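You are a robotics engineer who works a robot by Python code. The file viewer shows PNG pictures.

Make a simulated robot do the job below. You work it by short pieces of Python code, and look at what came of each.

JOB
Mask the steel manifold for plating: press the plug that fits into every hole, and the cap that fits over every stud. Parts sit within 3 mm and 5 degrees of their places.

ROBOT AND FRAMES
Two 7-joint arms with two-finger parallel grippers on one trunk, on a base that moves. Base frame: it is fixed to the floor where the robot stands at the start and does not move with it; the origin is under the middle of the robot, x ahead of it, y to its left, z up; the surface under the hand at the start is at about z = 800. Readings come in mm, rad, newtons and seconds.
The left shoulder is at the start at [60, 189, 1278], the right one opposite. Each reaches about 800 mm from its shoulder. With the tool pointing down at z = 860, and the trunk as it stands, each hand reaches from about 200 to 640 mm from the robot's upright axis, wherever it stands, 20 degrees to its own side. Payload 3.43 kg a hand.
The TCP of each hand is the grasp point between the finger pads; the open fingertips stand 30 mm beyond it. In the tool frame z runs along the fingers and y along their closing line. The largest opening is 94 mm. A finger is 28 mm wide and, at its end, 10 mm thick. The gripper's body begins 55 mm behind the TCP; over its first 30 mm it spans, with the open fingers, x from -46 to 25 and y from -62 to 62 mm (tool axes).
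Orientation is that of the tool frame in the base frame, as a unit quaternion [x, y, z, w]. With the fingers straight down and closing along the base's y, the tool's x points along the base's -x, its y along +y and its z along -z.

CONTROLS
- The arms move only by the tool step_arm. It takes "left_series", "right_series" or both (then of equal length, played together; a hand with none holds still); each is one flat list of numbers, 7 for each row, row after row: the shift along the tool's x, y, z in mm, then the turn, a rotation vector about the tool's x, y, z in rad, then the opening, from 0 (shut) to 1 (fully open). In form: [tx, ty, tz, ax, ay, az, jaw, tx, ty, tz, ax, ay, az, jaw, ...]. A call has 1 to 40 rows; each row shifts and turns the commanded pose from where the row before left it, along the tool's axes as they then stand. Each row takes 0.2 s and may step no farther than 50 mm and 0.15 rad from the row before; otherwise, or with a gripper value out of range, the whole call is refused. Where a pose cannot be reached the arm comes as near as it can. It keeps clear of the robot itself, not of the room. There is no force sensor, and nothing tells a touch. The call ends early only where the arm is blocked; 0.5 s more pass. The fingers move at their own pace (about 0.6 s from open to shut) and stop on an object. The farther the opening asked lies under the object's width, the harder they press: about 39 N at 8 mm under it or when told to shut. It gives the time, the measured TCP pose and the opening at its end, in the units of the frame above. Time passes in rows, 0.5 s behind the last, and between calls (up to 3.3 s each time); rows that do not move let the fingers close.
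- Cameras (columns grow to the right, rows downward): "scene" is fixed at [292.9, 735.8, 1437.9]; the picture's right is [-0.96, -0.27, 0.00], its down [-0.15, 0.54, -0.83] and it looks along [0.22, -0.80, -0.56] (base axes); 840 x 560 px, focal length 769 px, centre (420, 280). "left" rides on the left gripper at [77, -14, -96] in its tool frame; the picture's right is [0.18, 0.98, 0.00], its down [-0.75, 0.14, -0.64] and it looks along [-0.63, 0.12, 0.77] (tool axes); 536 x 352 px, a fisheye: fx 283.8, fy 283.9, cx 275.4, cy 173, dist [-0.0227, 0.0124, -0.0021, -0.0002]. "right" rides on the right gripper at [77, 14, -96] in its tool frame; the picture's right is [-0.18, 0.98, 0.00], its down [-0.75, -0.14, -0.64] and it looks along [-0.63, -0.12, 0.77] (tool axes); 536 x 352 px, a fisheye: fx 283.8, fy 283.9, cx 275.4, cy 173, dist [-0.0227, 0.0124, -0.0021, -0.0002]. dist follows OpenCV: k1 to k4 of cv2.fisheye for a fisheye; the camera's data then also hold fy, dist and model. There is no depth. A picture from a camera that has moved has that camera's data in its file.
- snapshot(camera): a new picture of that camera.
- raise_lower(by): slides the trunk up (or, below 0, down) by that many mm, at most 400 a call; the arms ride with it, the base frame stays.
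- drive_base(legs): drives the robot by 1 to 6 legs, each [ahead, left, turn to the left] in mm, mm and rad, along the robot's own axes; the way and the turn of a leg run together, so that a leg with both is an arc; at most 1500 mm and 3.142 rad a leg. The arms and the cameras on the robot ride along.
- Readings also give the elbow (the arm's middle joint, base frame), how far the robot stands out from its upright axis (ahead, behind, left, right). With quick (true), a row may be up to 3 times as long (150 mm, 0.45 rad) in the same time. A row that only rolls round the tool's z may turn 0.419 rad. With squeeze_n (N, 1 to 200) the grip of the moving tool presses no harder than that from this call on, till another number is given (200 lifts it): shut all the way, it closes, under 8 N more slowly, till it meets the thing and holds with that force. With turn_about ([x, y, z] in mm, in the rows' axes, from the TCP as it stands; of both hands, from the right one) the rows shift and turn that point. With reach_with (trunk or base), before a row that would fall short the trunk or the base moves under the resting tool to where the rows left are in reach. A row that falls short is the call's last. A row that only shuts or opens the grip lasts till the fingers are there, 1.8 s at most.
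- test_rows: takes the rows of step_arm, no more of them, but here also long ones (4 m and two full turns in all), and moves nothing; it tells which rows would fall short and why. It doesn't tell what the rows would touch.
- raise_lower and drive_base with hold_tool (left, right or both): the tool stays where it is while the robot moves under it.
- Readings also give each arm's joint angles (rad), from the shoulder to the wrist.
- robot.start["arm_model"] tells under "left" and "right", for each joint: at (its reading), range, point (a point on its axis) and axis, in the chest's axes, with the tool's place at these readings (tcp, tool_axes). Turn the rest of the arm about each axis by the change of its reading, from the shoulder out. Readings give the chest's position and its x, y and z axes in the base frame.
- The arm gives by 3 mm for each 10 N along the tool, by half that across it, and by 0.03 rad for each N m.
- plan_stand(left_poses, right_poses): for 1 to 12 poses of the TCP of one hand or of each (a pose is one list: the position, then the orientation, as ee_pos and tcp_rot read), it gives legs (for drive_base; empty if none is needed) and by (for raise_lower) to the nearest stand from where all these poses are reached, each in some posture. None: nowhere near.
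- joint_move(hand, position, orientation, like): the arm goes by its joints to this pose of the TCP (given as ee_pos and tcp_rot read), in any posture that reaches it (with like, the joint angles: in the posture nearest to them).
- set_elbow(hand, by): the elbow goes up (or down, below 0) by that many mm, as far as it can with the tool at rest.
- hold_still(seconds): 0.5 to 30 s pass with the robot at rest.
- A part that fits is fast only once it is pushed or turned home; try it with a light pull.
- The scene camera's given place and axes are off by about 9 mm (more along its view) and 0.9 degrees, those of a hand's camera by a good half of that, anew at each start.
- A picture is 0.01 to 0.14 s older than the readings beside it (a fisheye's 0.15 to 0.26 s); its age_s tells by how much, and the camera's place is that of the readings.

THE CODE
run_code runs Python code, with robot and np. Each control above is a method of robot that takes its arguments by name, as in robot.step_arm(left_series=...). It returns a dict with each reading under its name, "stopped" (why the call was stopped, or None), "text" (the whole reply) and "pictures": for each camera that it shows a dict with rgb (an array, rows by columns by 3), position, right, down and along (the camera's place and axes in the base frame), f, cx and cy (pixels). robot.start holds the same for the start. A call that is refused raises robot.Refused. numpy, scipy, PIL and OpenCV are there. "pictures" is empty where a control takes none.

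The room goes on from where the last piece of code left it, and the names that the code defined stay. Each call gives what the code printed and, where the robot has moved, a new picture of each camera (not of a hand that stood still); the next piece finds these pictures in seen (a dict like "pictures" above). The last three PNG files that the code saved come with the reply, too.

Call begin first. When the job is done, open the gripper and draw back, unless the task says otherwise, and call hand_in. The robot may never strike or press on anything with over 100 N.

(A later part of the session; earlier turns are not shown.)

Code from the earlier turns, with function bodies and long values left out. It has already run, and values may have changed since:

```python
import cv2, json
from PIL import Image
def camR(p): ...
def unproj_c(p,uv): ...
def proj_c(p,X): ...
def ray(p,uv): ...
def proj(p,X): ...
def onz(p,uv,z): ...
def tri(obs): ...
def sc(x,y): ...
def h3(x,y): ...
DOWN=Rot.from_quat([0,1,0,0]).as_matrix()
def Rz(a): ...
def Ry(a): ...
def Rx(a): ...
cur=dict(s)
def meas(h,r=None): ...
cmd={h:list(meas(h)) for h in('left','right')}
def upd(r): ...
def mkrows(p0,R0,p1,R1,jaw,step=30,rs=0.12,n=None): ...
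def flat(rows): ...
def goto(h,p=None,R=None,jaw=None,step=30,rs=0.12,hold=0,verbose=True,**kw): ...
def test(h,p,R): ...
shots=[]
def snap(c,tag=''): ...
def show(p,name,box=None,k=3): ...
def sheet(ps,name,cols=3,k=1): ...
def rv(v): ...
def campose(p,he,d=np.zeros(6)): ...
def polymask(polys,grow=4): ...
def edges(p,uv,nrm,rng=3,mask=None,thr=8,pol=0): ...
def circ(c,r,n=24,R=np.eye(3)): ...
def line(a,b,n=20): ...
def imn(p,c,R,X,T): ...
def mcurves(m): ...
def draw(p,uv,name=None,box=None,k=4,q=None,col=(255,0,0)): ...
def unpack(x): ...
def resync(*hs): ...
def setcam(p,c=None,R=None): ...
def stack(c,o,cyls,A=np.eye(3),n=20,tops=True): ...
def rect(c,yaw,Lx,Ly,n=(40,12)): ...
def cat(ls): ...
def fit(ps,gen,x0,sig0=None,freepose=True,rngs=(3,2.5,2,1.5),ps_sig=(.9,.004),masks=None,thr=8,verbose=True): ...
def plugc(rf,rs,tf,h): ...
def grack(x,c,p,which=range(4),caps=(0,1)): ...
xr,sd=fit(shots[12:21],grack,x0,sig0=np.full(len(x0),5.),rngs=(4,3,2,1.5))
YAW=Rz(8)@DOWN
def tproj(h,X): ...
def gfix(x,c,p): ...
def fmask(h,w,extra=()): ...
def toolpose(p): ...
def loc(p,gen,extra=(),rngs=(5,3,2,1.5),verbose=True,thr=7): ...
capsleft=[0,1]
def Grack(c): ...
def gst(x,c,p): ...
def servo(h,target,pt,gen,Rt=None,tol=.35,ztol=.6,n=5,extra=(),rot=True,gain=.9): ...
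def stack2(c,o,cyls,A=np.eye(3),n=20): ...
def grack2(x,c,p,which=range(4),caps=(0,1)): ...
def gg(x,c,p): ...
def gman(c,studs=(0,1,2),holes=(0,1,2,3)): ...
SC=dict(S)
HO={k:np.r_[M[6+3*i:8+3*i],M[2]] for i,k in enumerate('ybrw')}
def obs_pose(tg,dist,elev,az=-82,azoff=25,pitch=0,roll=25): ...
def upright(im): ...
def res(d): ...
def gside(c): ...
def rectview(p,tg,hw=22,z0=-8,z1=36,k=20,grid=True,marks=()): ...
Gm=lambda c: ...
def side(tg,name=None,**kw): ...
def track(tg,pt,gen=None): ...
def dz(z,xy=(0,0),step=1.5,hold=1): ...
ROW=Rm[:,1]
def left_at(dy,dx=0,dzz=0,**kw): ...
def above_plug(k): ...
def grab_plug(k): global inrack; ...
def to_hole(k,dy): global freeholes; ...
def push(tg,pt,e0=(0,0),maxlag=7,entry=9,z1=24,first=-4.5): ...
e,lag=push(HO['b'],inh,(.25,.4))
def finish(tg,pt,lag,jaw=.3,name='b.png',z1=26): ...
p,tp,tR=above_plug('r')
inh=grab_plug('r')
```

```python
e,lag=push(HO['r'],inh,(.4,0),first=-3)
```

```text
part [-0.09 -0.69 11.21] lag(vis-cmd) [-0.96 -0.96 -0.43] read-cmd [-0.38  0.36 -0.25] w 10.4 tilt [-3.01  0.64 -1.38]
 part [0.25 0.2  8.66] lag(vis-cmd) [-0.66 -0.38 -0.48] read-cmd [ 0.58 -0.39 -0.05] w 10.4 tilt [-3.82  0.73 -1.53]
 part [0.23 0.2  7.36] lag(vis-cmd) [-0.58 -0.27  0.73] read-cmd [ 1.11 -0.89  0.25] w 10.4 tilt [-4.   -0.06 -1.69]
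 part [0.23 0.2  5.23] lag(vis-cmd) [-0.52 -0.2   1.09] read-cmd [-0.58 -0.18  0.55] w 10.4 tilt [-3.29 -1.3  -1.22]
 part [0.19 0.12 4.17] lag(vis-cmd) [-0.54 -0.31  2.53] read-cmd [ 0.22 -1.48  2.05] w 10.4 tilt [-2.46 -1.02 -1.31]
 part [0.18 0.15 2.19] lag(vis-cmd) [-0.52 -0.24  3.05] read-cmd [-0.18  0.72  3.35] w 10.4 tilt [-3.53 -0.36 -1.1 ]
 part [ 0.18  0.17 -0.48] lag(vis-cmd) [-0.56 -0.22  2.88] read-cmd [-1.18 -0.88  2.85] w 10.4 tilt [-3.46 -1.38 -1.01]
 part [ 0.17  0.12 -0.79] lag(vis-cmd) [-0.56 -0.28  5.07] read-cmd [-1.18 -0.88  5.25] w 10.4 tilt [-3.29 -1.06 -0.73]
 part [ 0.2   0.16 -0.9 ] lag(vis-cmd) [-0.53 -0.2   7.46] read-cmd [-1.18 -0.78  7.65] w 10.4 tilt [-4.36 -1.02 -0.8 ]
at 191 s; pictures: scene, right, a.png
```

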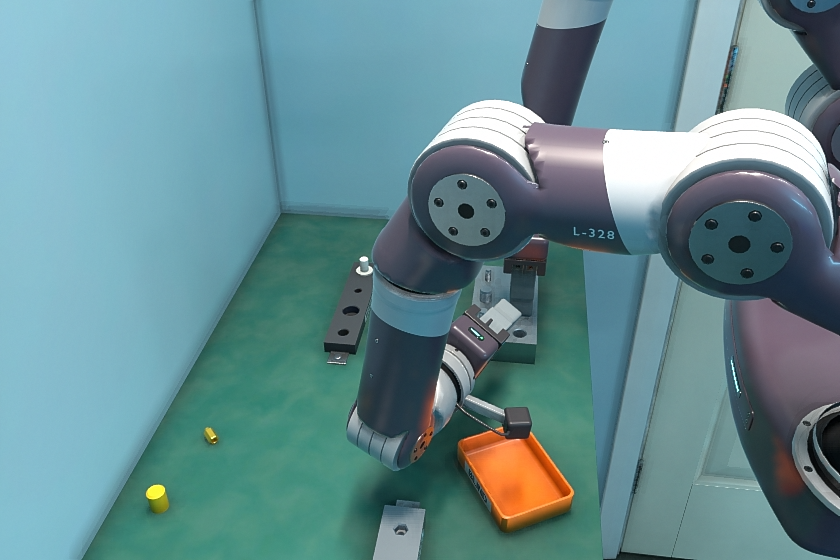

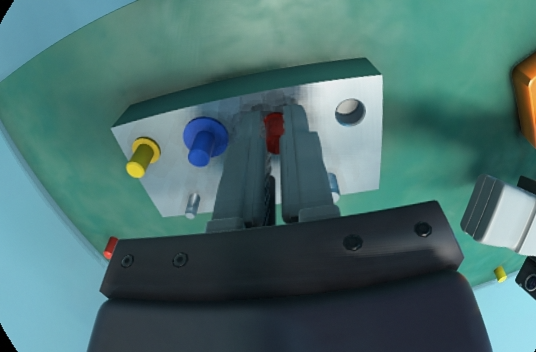

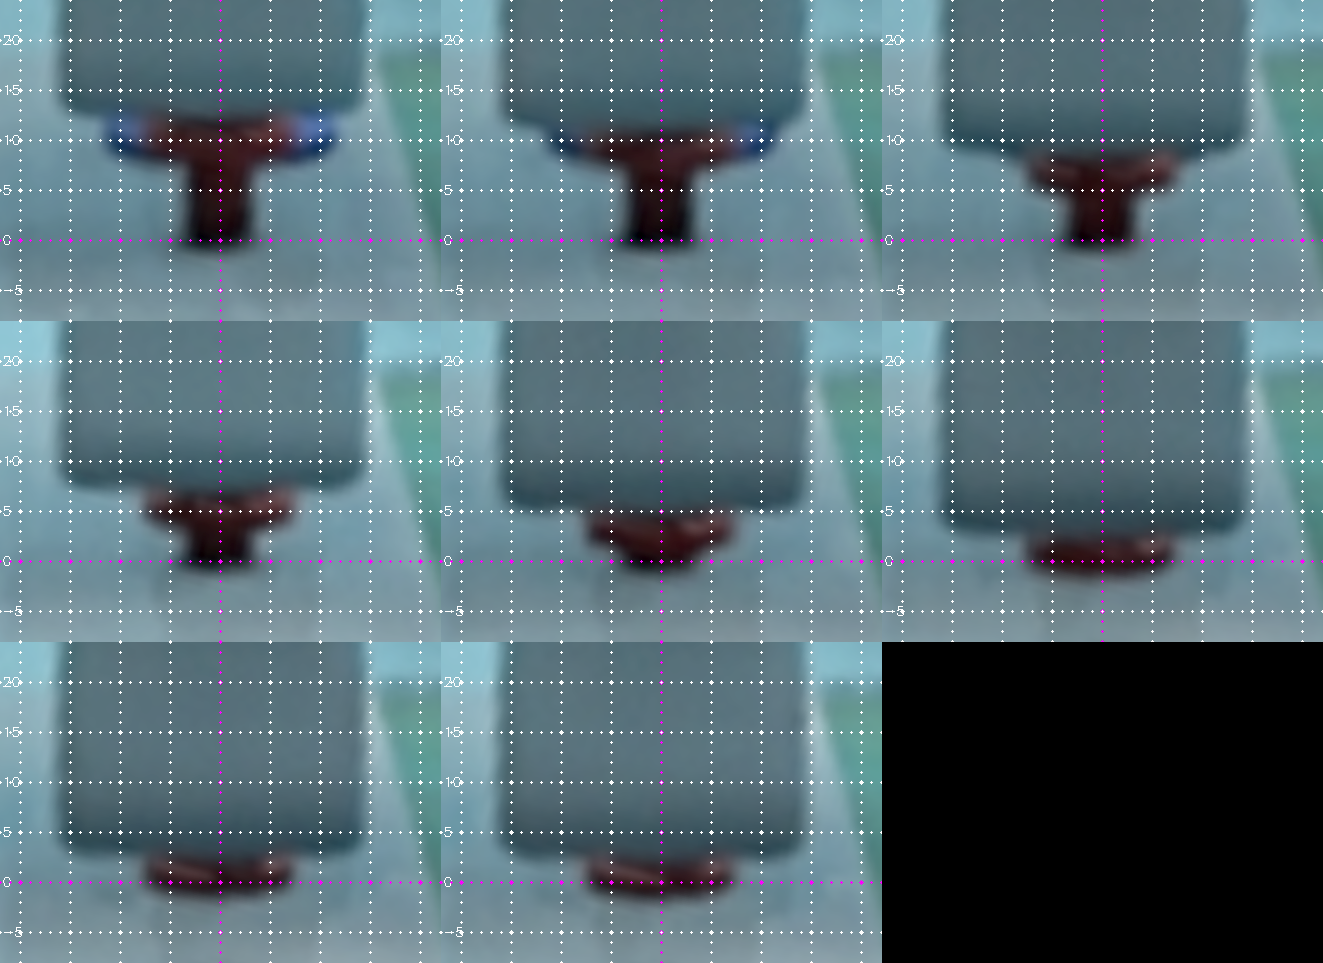

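```python
finish(HO['r'],inh,lag)
left_at(125,dzz=10)
p,tp,tR=above_plug('w')
draw(p,p['ov'],'a.png',(60,30,480,200),3);
```

```text
part [ 0.23  0.16 -0.86] lag(vis-cmd) [-0.41 -0.38 -2.56] read-cmd [-1.08 -0.98 -2.22] w 10.4 tilt [0.47 1.71 0.61]
 part [ 0.21  0.13 -0.85] lag(vis-cmd) [-0.48 -0.34  6.45] read-cmd [-1.08 -0.98  6.68] w 10.4 tilt [-1.32 -0.07 -1.03]
 part [ 0.25  0.14 -0.91] lag(vis-cmd) [-0.36 -0.4  -0.56] read-cmd [-0.98 -1.08 -0.27] w 10.4 tilt [ 0.48  2.38 -0.98]
left meas [397.5  93.  913.6] err [-0.37 -0.1   0.2 ] rot err(mrad) [-3.26  2.25  0.71] w 0.0
right meas [ 622.  -130.8  874.6] err [-1.78 -3.48 -1.4 ] rot err(mrad) [-1.99 -0.14 -3.56] w 32.1
 servo 0 err [ 2.67  3.58 -3.48] rot [2.9  0.33 0.86] vis-read [-0.39 -0.1  -0.12] read-cmd [-1.78 -3.48 -1.4 ] n 164
 servo 1 err [ 0.62  0.79 -0.58] rot [ 2.82 -1.28  0.81] vis-read [-1.09  0.48  0.68] read-cmd [-1.12 -4.14 -2.32] n 156
 servo 2 err [ 0.24 -0.65 -0.1 ] rot [3.26 0.07 0.46] vis-read [-0.75  0.44 -0.2 ] read-cmd [-1.61 -3.28 -1.45] n 155
 servo 0 err [ 0.22 -0.59 -0.12] rot [ 2.12 -0.58  0.31] vis-read [-0.01 -0.26 -0.38] read-cmd [-2.31 -2.68 -1.25] n 152
 servo 1 err [ 0.18 -0.17 -0.06] rot [ 2.02 -1.27  0.42] vis-read [-0.05 -0.27 -0.44] read-cmd [-2.35 -2.72 -1.18] n 150
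at 206 s; pictures: scene, right, left, b.png, a.png
```

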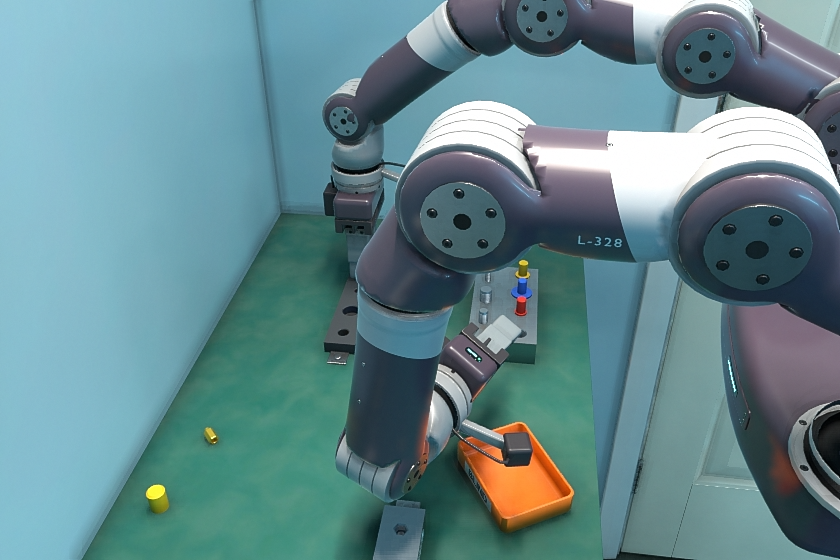

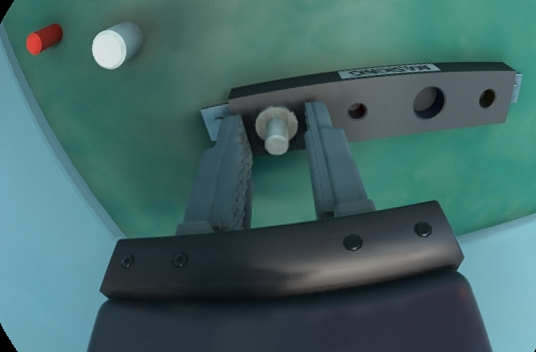

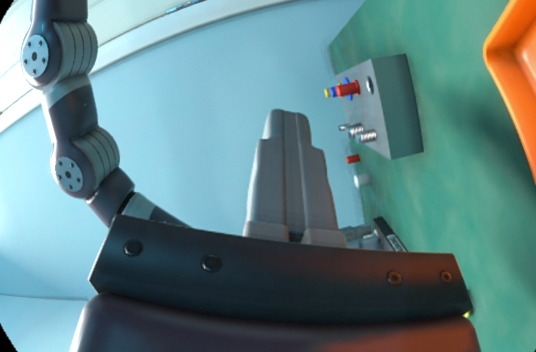

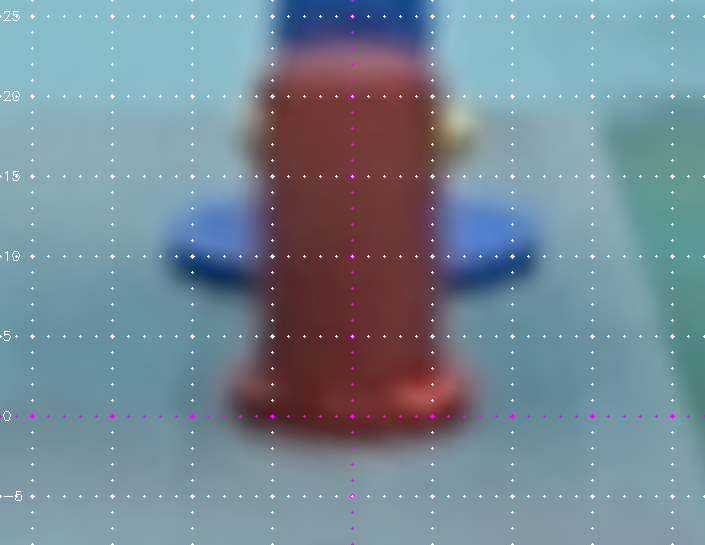

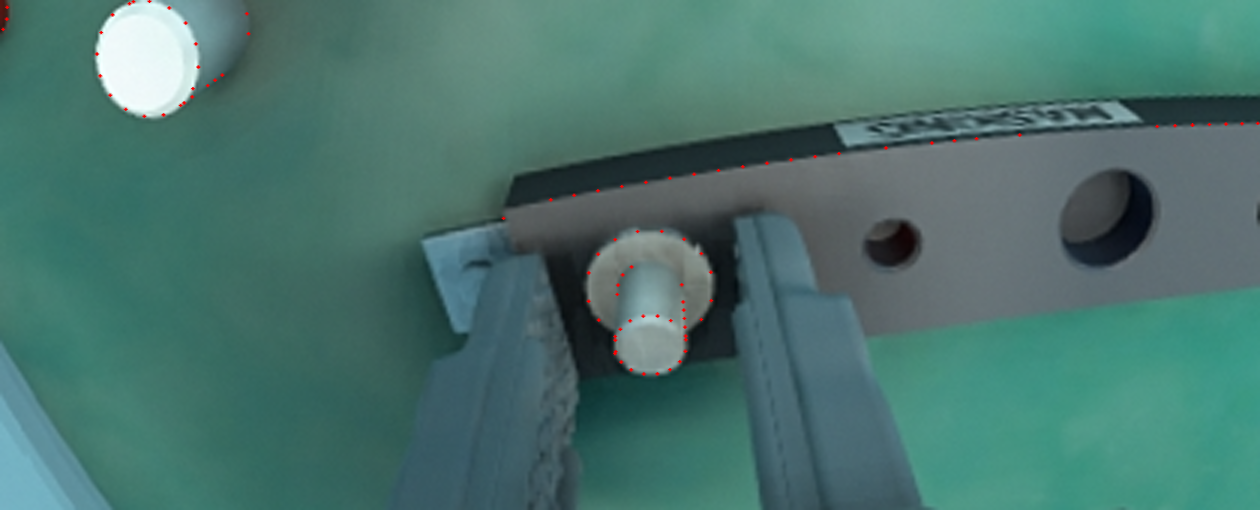

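```python
inh=grab_plug('w')
inh=inh+[.2,0,-.5]
to_hole('w',122)
```

```text
right meas [ 624.9 -126.8  851.6] err [-1.65 -2.62 -1.08] rot err(mrad) [-1.99 -0.14 -3.56] w 10.5
 vision tool [ 624.29 -127.63  851.02] vs reading [-0.61 -0.83 -0.58] rot vs YAW [-1.57  1.67 -0.23] n 113
plug in tool [ 0.3   0.42 35.79]
right meas [384.5 -28.3 885.9] err [-2.05 -0.95 -1.1 ] rot err(mrad) [-1.99 -0.14 -3.56] w 10.5
left meas [397.3  89.4 903.1] err [-0.99 -0.73 -0.3 ] rot err(mrad) [-4.11  4.15 -0.73] w 0.0
 servo 0 err [ 3.61  1.01 -5.  ] rot [2.91 1.76 0.05] vis-read [-1.23  0.05  0.35] read-cmd [-1.95 -0.95 -0.8 ] n 80
 servo 1 err [ 1.67  0.59 -1.06] rot [ 3.8  -0.36  0.54] vis-read [-1.4   1.11 -0.29] read-cmd [-2.28 -2.26 -0.6 ] n 79
 servo 2 err [ 0.35  0.37 -0.48] rot [ 4.09  1.36 -0.04] vis-read [-1.55  0.04  0.93] read-cmd [-2.05 -1.37 -1.66] n 80
 servo 3 err [-0.04  0.31 -0.11] rot [ 2.6   0.88 -0.15] vis-read [ 0.26 -1.27 -0.34] read-cmd [-3.74 -0.2  -0.42] n 80
at 218 s; pictures: scene, right, left, b.png, a.png, c.png
```

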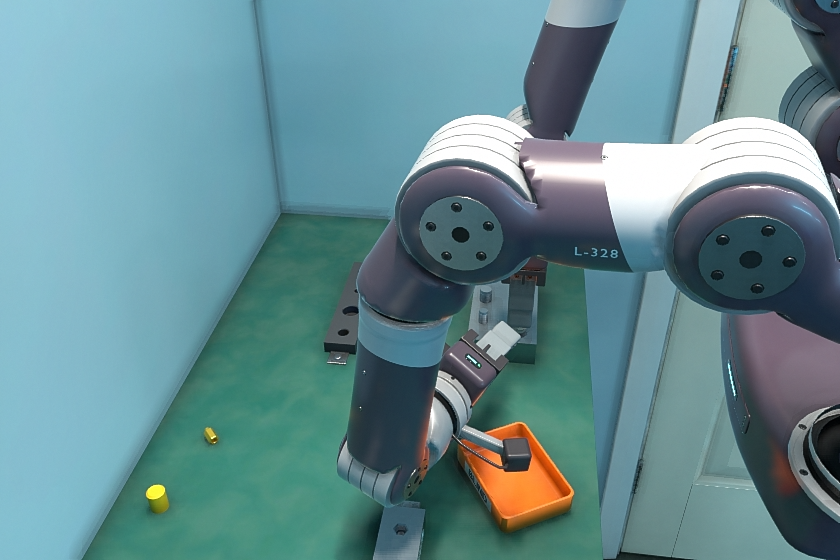

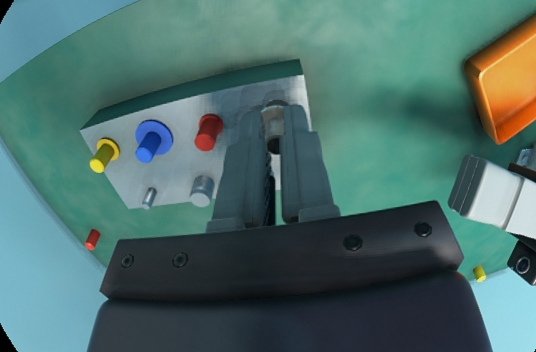

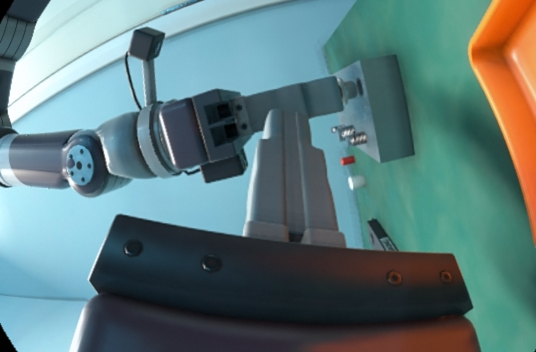

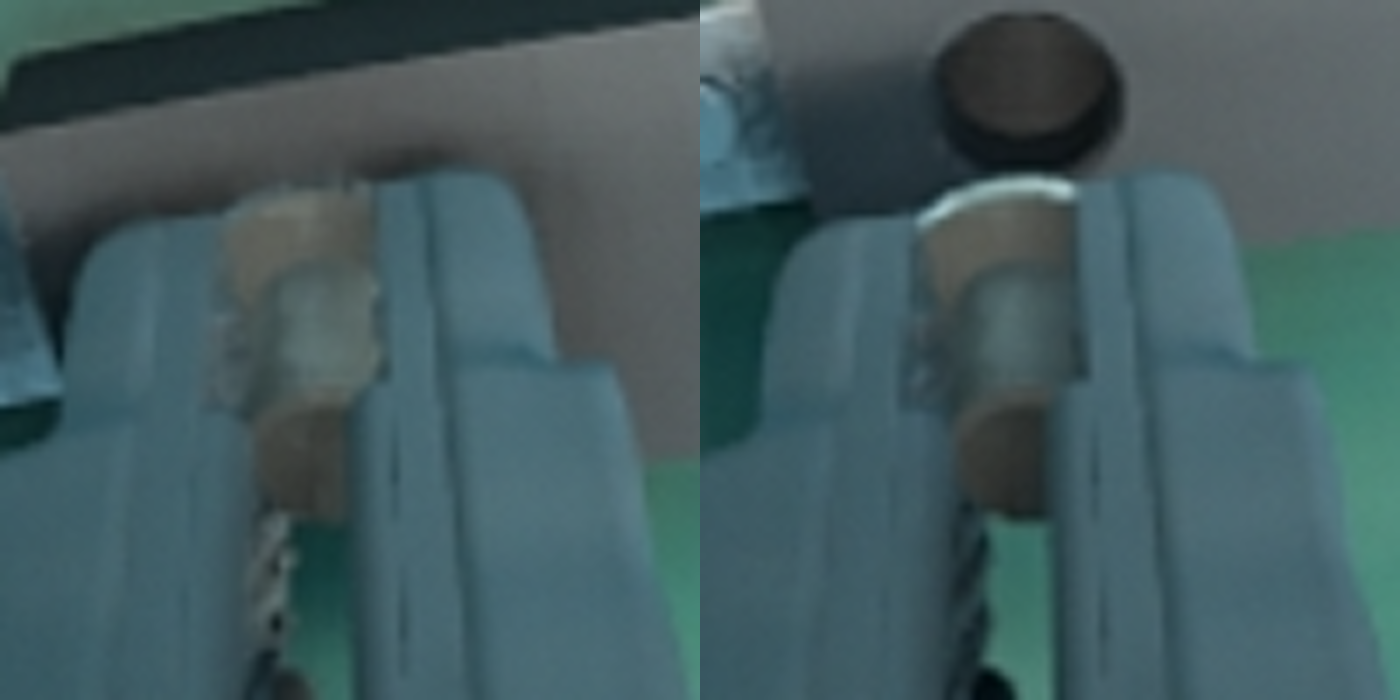

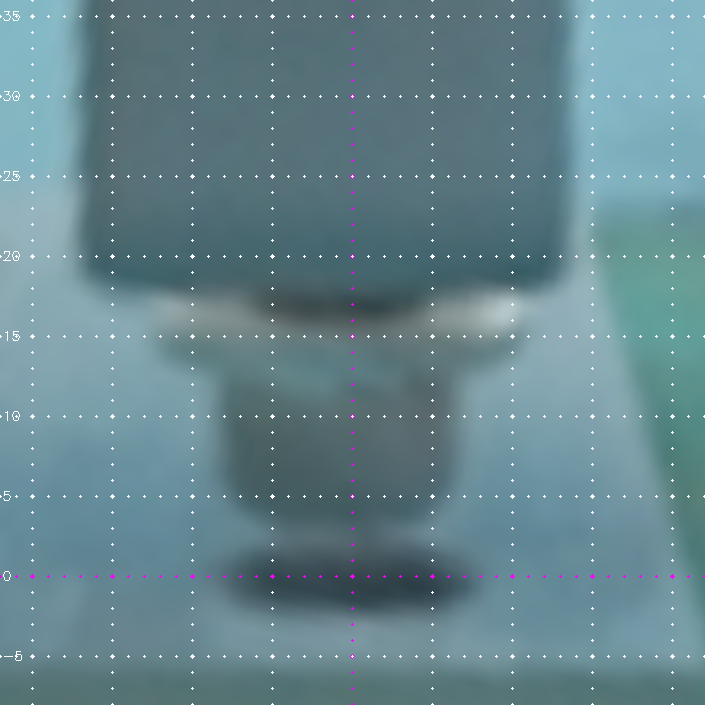

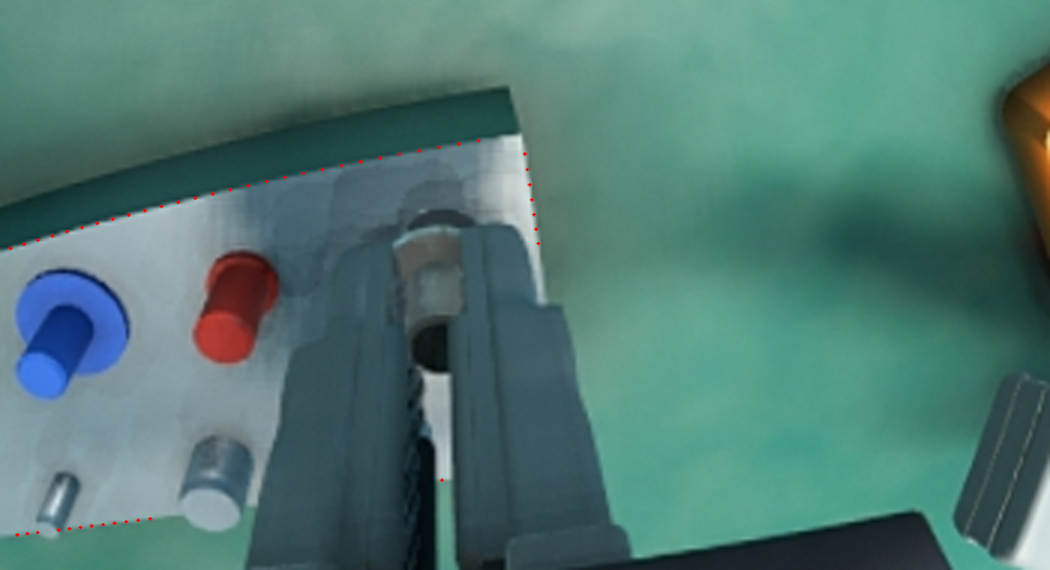

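```python
inh=inh+[-.45,0,0]
e,lag=push(HO['w'],inh,(-.5,.2),first=-3.5)
```

```text
part [ 0.19 -0.38 12.33] lag(vis-cmd) [-3.31 -1.76  0.66] read-cmd [-3.74 -0.9  -1.32] w 10.5 tilt [-4.62 -2.12 -0.38]
 part [0.38 0.42 8.74] lag(vis-cmd) [-3.03 -1.16 -0.43] read-cmd [-1.74 -1.39 -1.12] w 10.5 tilt [-4.22 -2.37 -0.42]
 part [0.38 0.38 7.68] lag(vis-cmd) [-2.85 -1.03  1.01] read-cmd [-2.15 -1.98  1.08] w 10.5 tilt [-2.86 -2.44 -0.28]
 part [0.3  0.41 6.01] lag(vis-cmd) [-2.85 -0.82  1.84] read-cmd [-2.76 -0.79  1.48] w 10.5 tilt [-2.51 -5.66 -0.04]
 part [0.42 0.39 4.53] lag(vis-cmd) [-2.64 -0.81  2.86] read-cmd [-1.16 -1.49  1.38] w 10.5 tilt [-3.61 -3.35 -0.55]
 part [0.48 0.41 2.2 ] lag(vis-cmd) [-2.52 -0.78  3.03] read-cmd [-1.86 -1.29  1.68] w 10.5 tilt [-3.91 -1.56 -0.9 ]
 part [0.27 0.37 0.24] lag(vis-cmd) [-2.81 -0.9   3.57] read-cmd [-2.06 -0.69  3.68] w 10.5 tilt [-1.56 -3.79  0.19]
 part [0.29 0.35 0.21] lag(vis-cmd) [-2.8  -0.98  6.04] read-cmd [-2.06 -0.79  6.08] w 10.5 tilt [ 0.24 -4.07  0.38]
 part [0.27 0.35 0.24] lag(vis-cmd) [-2.82 -0.99  8.57] read-cmd [-2.06 -0.79  8.58] w 10.5 tilt [ 0.23 -4.12  0.34]
at 225 s; pictures: scene, right, a.png
```

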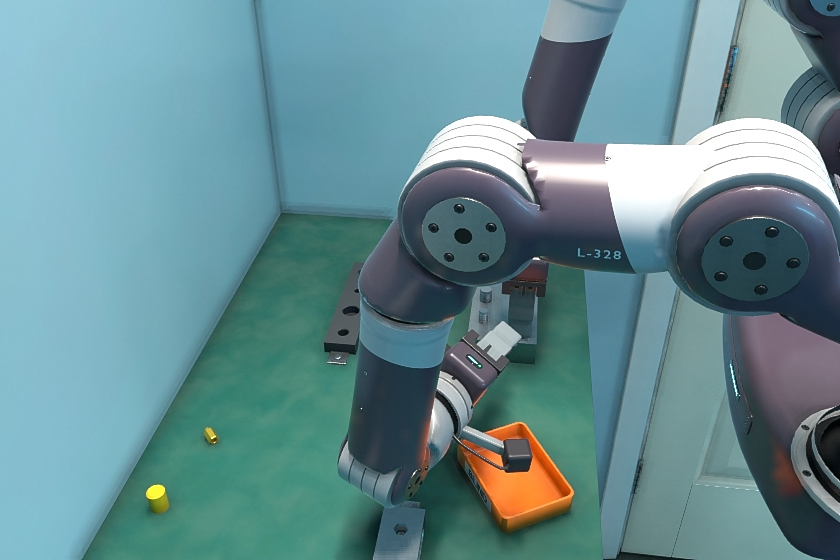

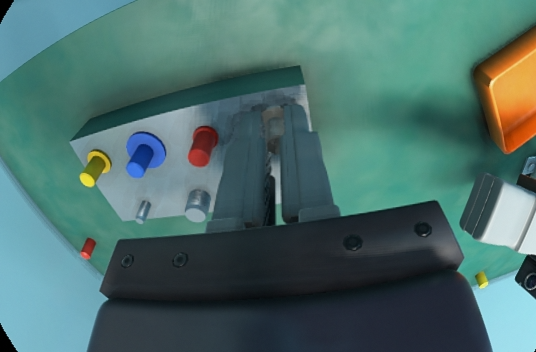

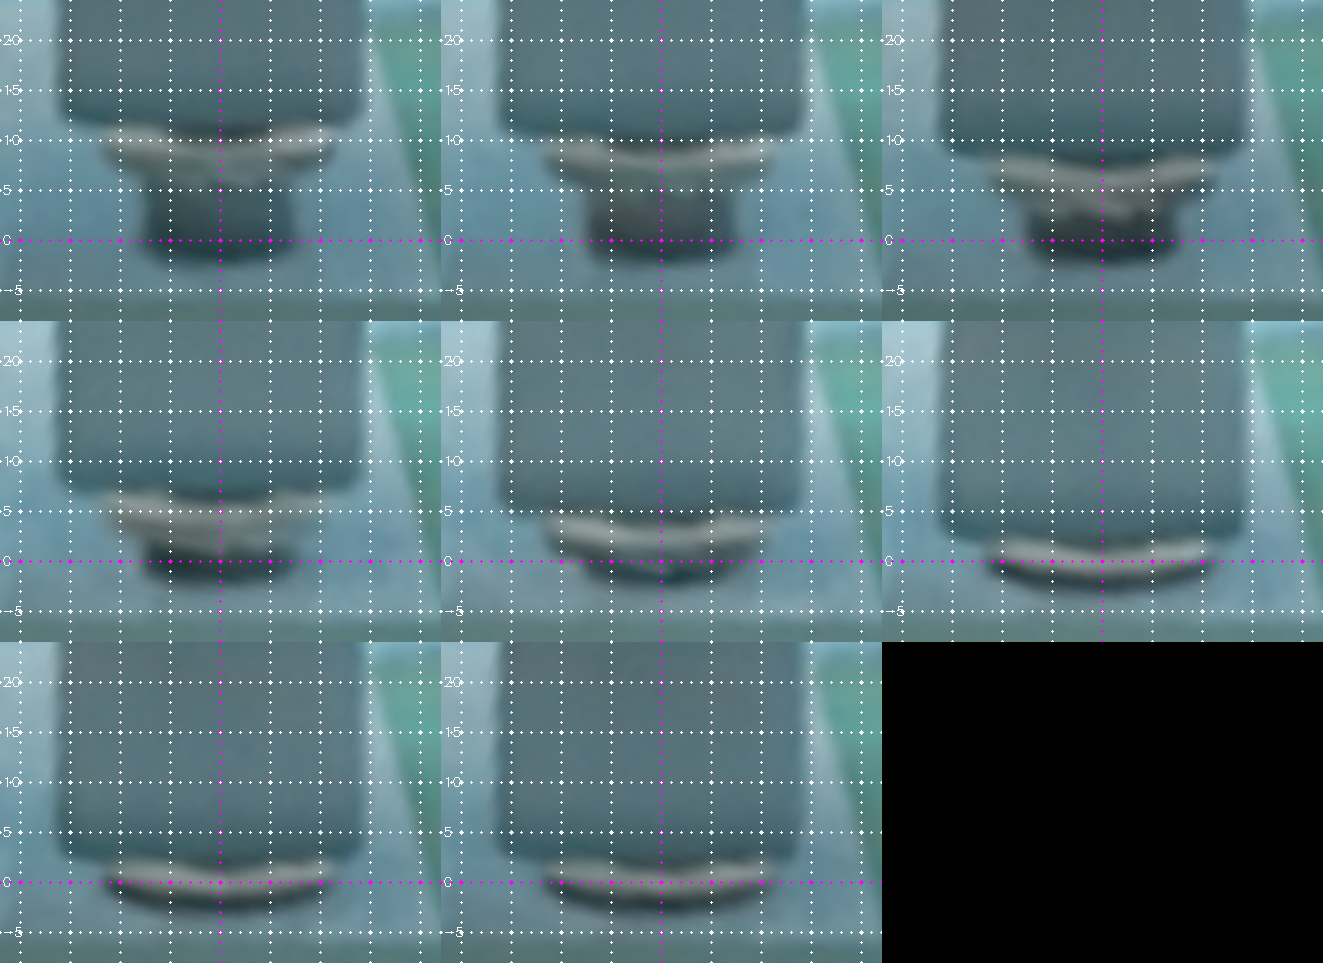

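```python
finish(HO['w'],inh,lag)
cmd['right'][0]=cmd['right'][0]+[-2.3,-.8,0]
left_at(125,dzz=10)
n0=len(shots)
for p_,R_ in [([400,-90,925],YAW),([420,-80,915],Rz(-35)@DOWN),([420,-100,915],Rz(45)@DOWN)]:
    goto('right',p_,R_,jaw=1,hold=2); snap('right','plugs')
FL={'y':9.7,'b':13.55,'r':7.75,'w':11.65}
def gpl(x,c,p): return cat([gman(c,holes=())]+[stack(c,HO[k]+[0,0,x[i]],[(FL[k],1.0,x[4]),(5.96,x[4],x[5])],n=16) for i,k in enumerate('ybrw')])
xp,sd=fit(shots[n0:],gpl,[0,0,0,0,2.3,20.8],sig0=np.array([.7,.7,.7,.7,1,1]),rngs=(4,2.5,1.5)); print(xp,sd[:6], 'top heights',xp[:4]+xp[5])
draw(shots[n0],shots[n0]['ov'],'a.png',(130,20,420,180),5)
a=onz(shots[0],h3(138,247),800); b=onz(shots[16],(44,144),800); c=onz(SC,(283,212),800); d=onz(SC,(582,232),800); print(a,b,c,d)
for u,v in((a,b),(d,c)):
    t=(v-u)/np.linalg.norm(v-u); print('red cap to wall',np.cross(t,np.r_[xr[24:26],800]-u)[2])
```

```text
part [ 0.4   0.33 -0.05] lag(vis-cmd) [-2.65 -0.98 -2.89] read-cmd [-2.06 -0.89 -2.49] w 10.5 tilt [-0.5  -2.87  0.05]
 part [0.34 0.37 0.07] lag(vis-cmd) [-2.8  -0.85  6.22] read-cmd [-2.16 -0.69  6.41] w 10.5 tilt [-2.93 -5.41 -0.35]
 part [ 0.43  0.39 -0.11] lag(vis-cmd) [-2.65 -0.89 -0.68] read-cmd [-2.06 -0.79 -0.21] w 10.5 tilt [-1.32 -3.66 -0.48]
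left meas [397.2  91.6 912.1] err [-0.67 -1.5  -1.3 ] rot err(mrad) [-4.84  4.09 -3.98] w 0.0
right meas [399.7 -90.4 923.3] err [-0.3 -0.4 -1.7] rot err(mrad) [-1.85 -2.13  0.42] w 93.6
right meas [420.4 -82.1 914.3] err [ 0.4 -2.1 -0.7] rot err(mrad) [ 0.   0.  -2.9] w 93.6
right meas [ 419.5 -101.3  916.2] err [-0.5 -1.3  1.2] rot err(mrad) [-1.53  3.7  -1.36] w 93.6
cost 75.2 n 664
[-0.09  0.05  0.08 -0.14  3.44 21.8 ] [0.24 0.24 0.24 0.33 0.23 0.22] top heights [21.71 21.85 21.88 21.66]
[ 341.69 -342.85  800.  ] [ 820.86 -275.49  800.  ] [ 817.48 -278.52  800.  ] [ 339.45 -345.11  800.  ]
red cap to wall 47.391547519828954
red cap to wall 49.593083112914506
at 239 s; pictures: scene, right, left, b.png, a.png
```

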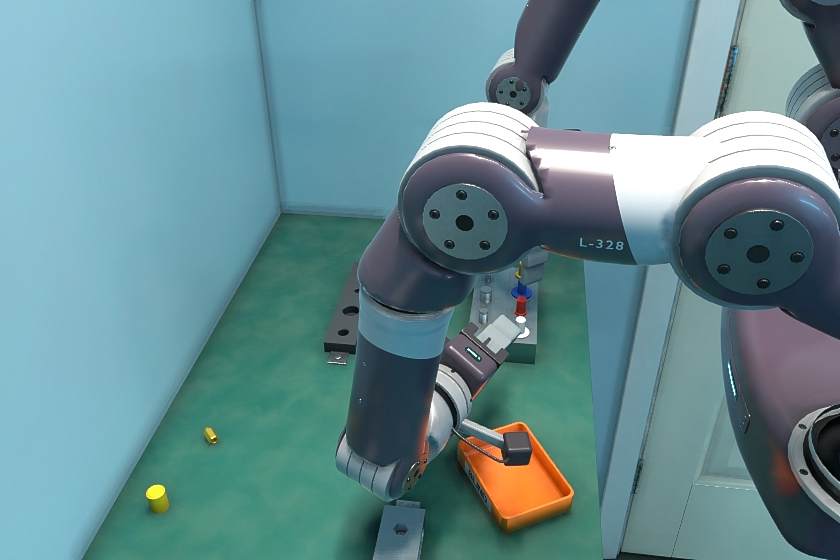

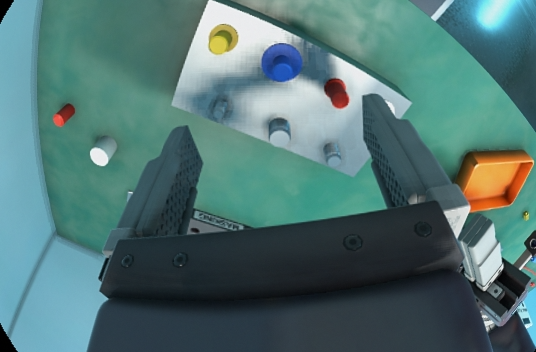

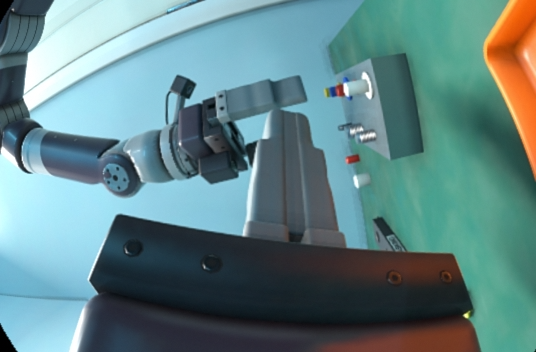

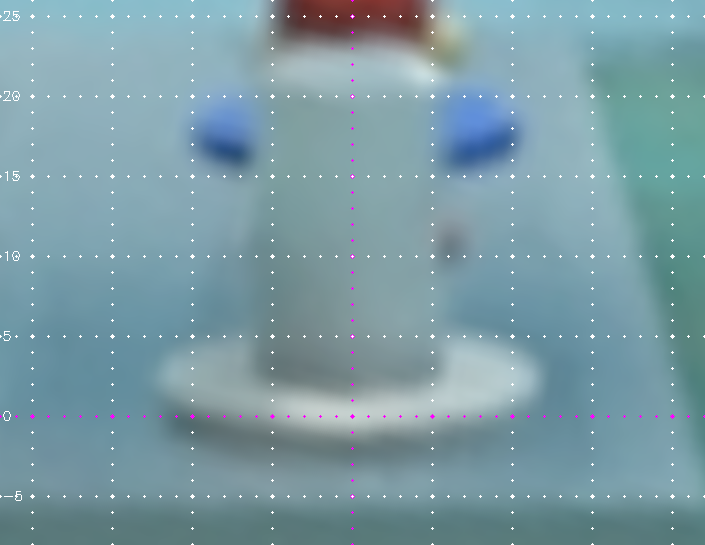

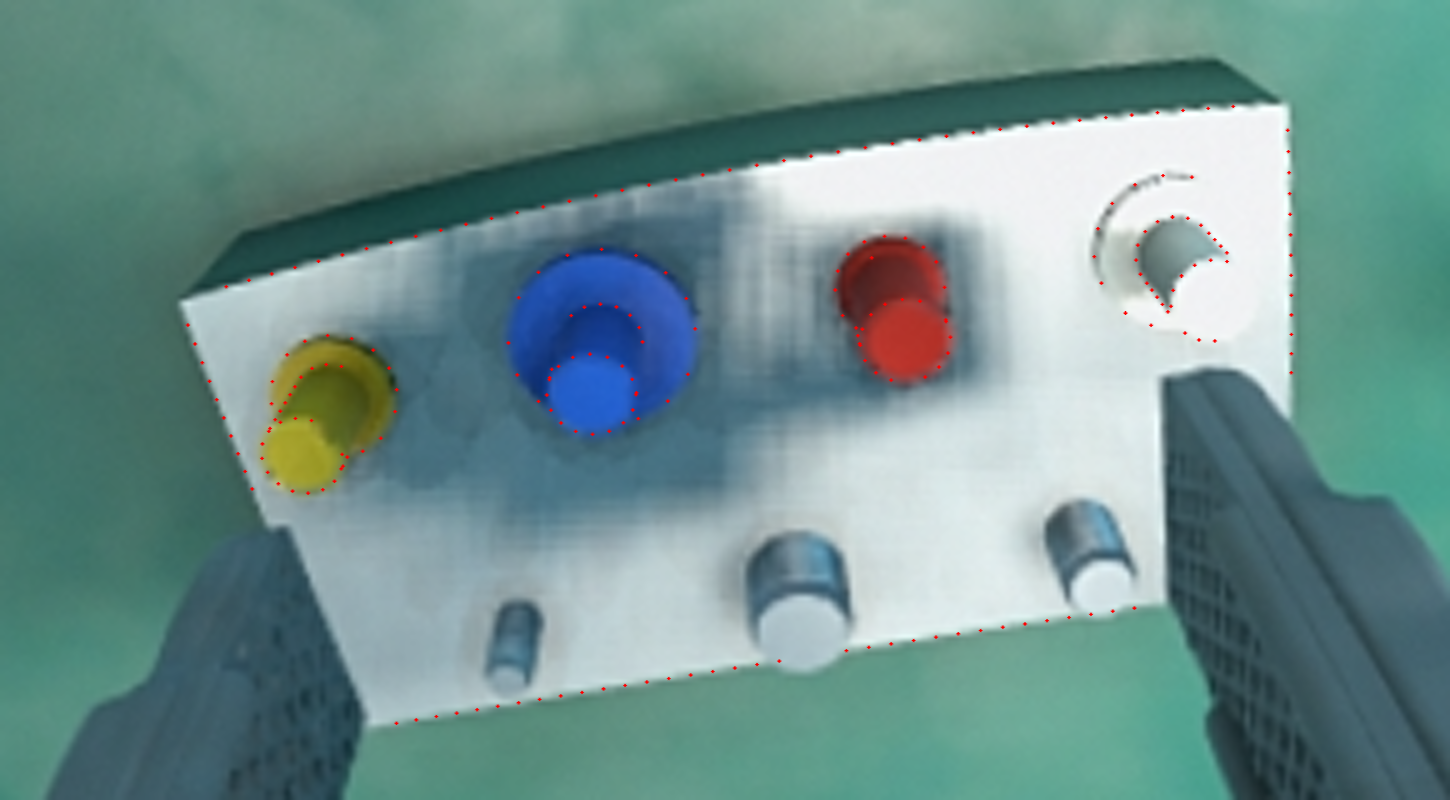

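```python
q=[z for z in shots if z['cam']=='left' and 'ov' in z][-2]
im=rectview(q,HO['w'],hw=110,z0=-10,z1=300,k=3,grid=False)
for u in range(-100,101,10): cv2.line(im,((u+110)*3,0),((u+110)*3,im.shape[0]),(255,0,255) if u%50==0 else (255,255,255),1)
for z in range(0,301,50): cv2.line(im,(0,(300-z)*3),(im.shape[1],(300-z)*3),(255,255,0),1)
Image.fromarray(im).save('a.png')
show(shots[16],'b.png',(0,60,140,260),6)
show(shots[26],'c.png',(140,60,330,260),6) if False else show(shots[23+2],'c.png',(0,0,260,180),5)
```

```text
at 239 s; pictures: a.png, b.png, c.png
```

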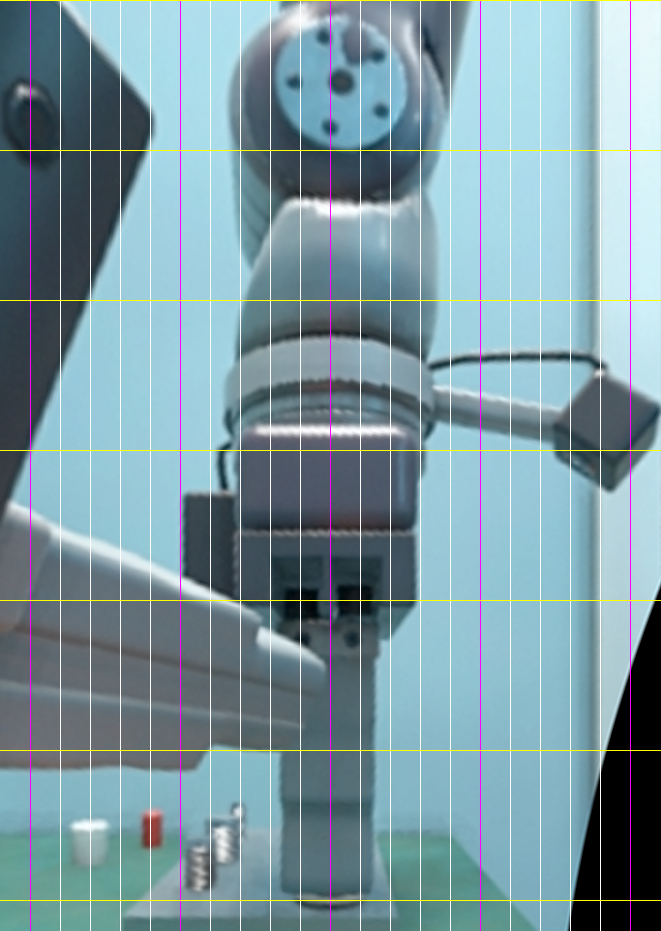

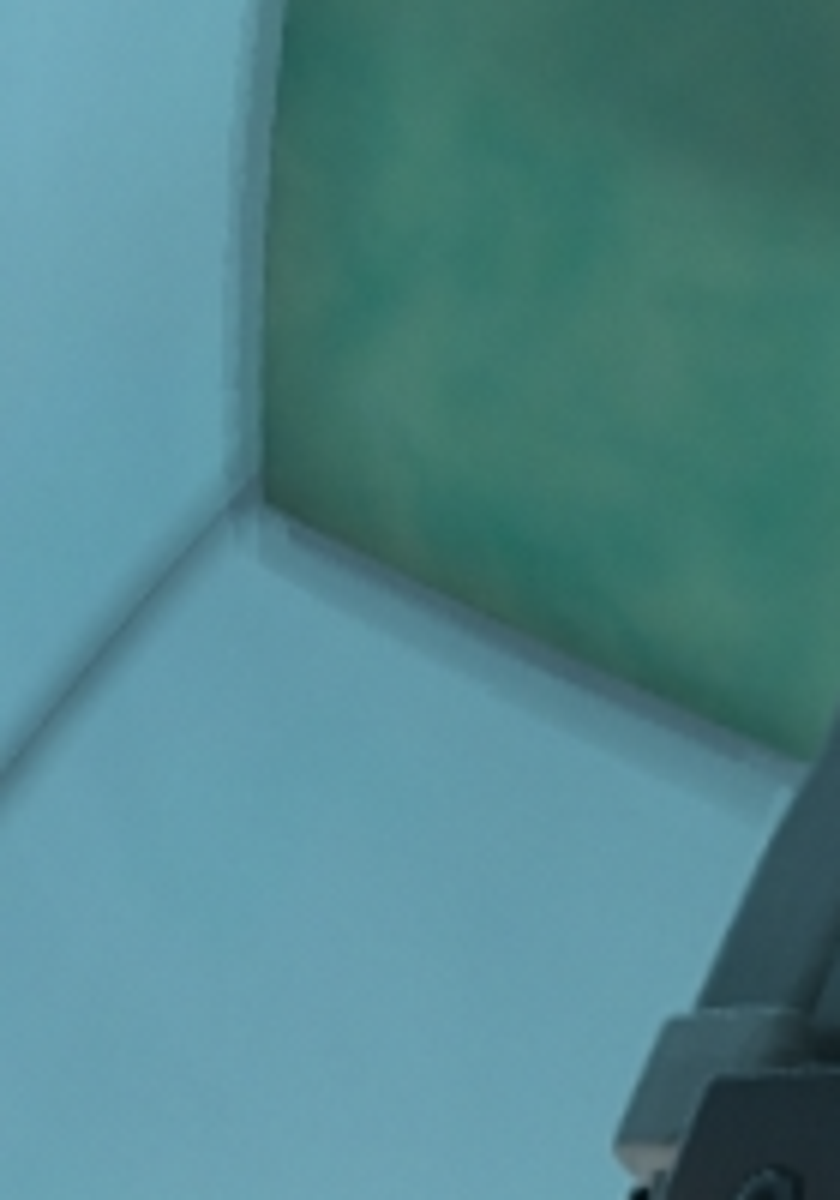

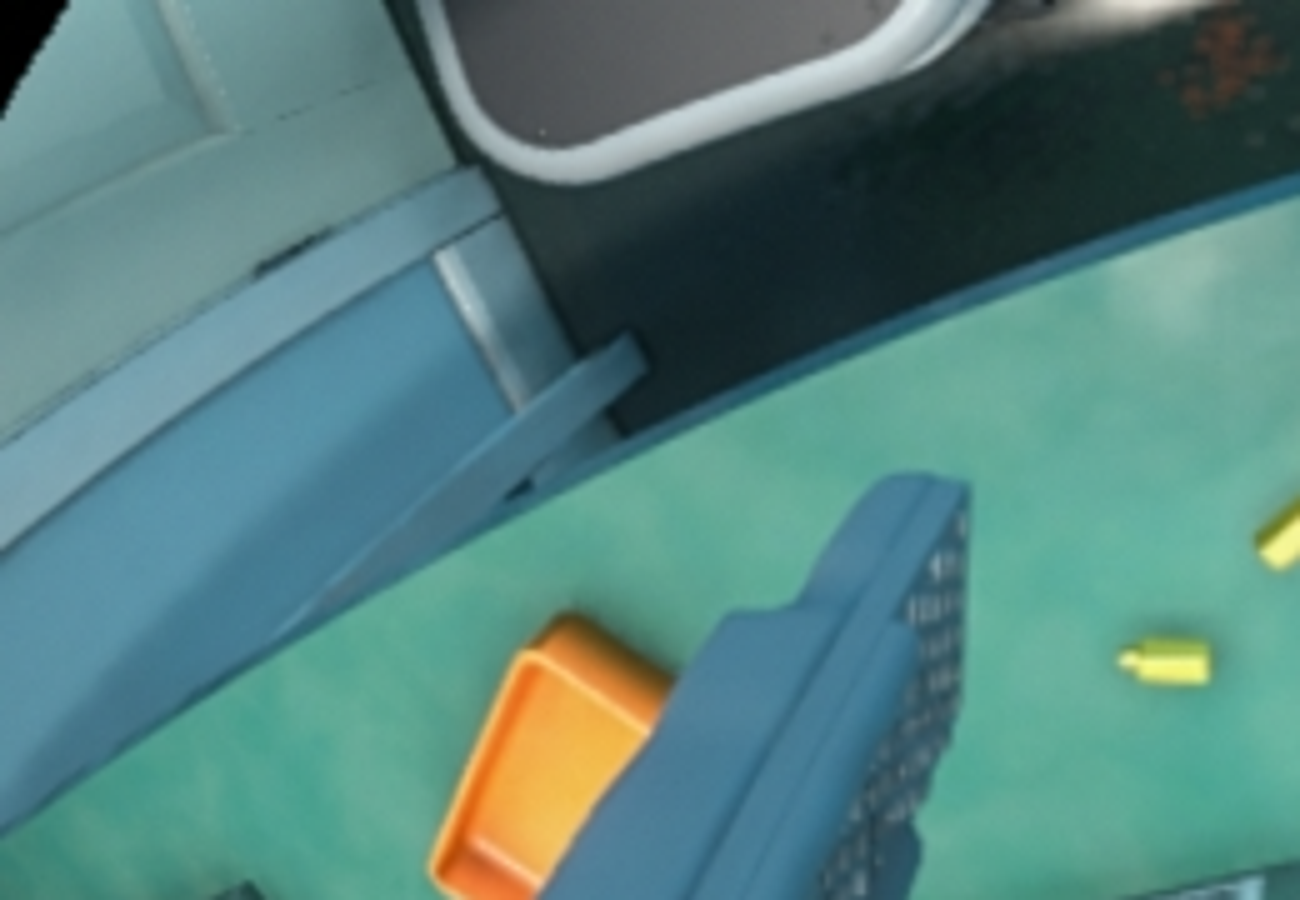

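```python
def vline(obs):
    A=[];b=[]
    for p,uv in obs:
        o,d=ray(p,uv); n=np.array([d[1],-d[0]]); n/=np.linalg.norm(n); A.append(n); b.append(n@o[:2])
    x=np.linalg.lstsq(np.array(A),np.array(b),rcond=None)[0]; return x,np.array(A)@x-b
show(SC,'a.png',(230,0,330,230),4)
g=cv2.cvtColor(SC['rgb'],cv2.COLOR_RGB2GRAY).astype(float)
so=[(SC,(245+np.argmin(g[v-2:v+3,245:295].mean(0)),v)) for v in (20,60,100,140,180)]; print([o[1] for o in so])
C,e=vline(so+[(shots[16],(5/6-.4,60+795/6-.4)),(shots[16],(125/6-.4,60+625/6-.4)),(shots[16],(245/6-.4,60+485/6-.4))]); print(C,e)
RC=np.r_[xr[24:26],800]; WC=np.r_[xr[21:23],800]
print('wall distance red',(RC[:2]-C)@ROW[:2],'white',(WC[:2]-C)@ROW[:2])
Rpick=Rz(8)@Rx(-8)@Rz(-90)@DOWN
print(Rpick)
print(test('right',[540,-200,930],Rpick))
```

```text
[(np.int64(256), 20), (np.int64(261), 60), (np.int64(266), 100), (np.int64(272), 140), (np.int64(277), 180)]
[ 825.79 -284.  ] [ 1.04  0.85  0.64 -1.11 -1.39  1.82 -0.58 -1.27]
wall distance red 56.76476830349324 white 107.94245337514663
[[-0.14  0.99  0.02]
 [ 0.98  0.14 -0.14]
 [-0.14 -0.   -0.99]]
every row is in reach
at 239 s; pictures: scene, a.png
```

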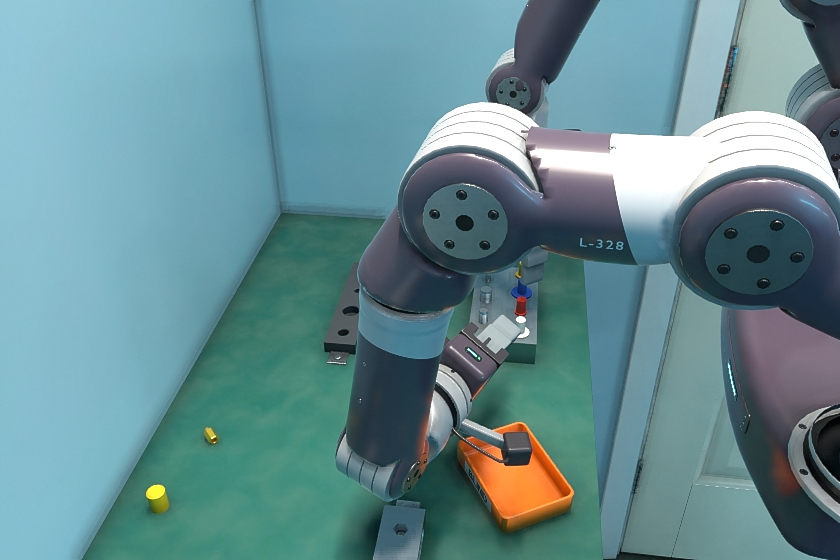

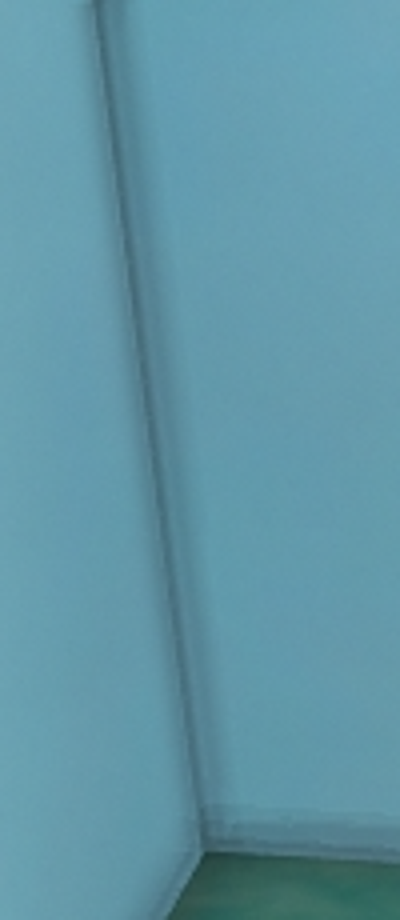

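```python
Rpick=Rz(8)@Rx(-6)@Rz(-90)@DOWN
TIP=np.array([0.5,0.15,30.]); GP=np.array([0.5,0.15,24.])   # grasp point, 6 mm inside the tips
ZT=xr[27]; CH=xr[28]
def gcaps(c,which=(0,1)): return cat([stack(c,np.r_[xr[21+3*k:23+3*k],ZT],[(xr[23+3*k],0,CH)],n=24) for k in which])
def Gcap(c): 
    a=np.array([341.7,-342.85,800]);b=np.array([820.9,-275.5,800])
    return cat([gcaps(c,capsleft),gman(c,holes=()),rect(xr[:3],xr[3],xr[4],xr[5])])
tg=np.r_[RC[:2],ZT+15.5]
goto('right',[500,-150,930],Rpick,jaw=.36)
goto('right',tg+[0,0,70]-Rpick@GP+ROW*25,Rpick,step=20)
goto('right',tg+[0,0,40]-Rpick@GP,Rpick,step=10,hold=2); print(cur['right_joint angles'],cur['right_elbow'])
p=snap('right'); tp,tR=loc(p,Gcap); print(tp+tR@GP-tg)
draw(p,p['ov'],'a.png',k=3);
```

```text
right meas [ 499.1 -151.9  931. ] err [-0.9 -1.9  1. ] rot err(mrad) [-1.65  0.15  0.65] w 33.3
right meas [ 544.2 -241.2  910.8] err [-0.25 -1.99  0.29] rot err(mrad) [-0.34  1.66  0.58] w 33.3
right meas [ 548.7 -265.3  881.4] err [ 0.74 -1.34  0.89] rot err(mrad) [-1.65  0.15  0.65] w 33.3
[0.304, 0.824, 0.265, 1.316, -0.15, 0.693, 1.239] [342.8, -181.4, 1265.1]
 vision tool [ 548.31 -265.75  880.93] vs reading [-0.39 -0.45 -0.47] rot vs YAW [  -75.47   -98.43 -1566.76] n 78
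[ 0.36 -1.96 40.43]
at 246 s; pictures: scene, right, a.png
```

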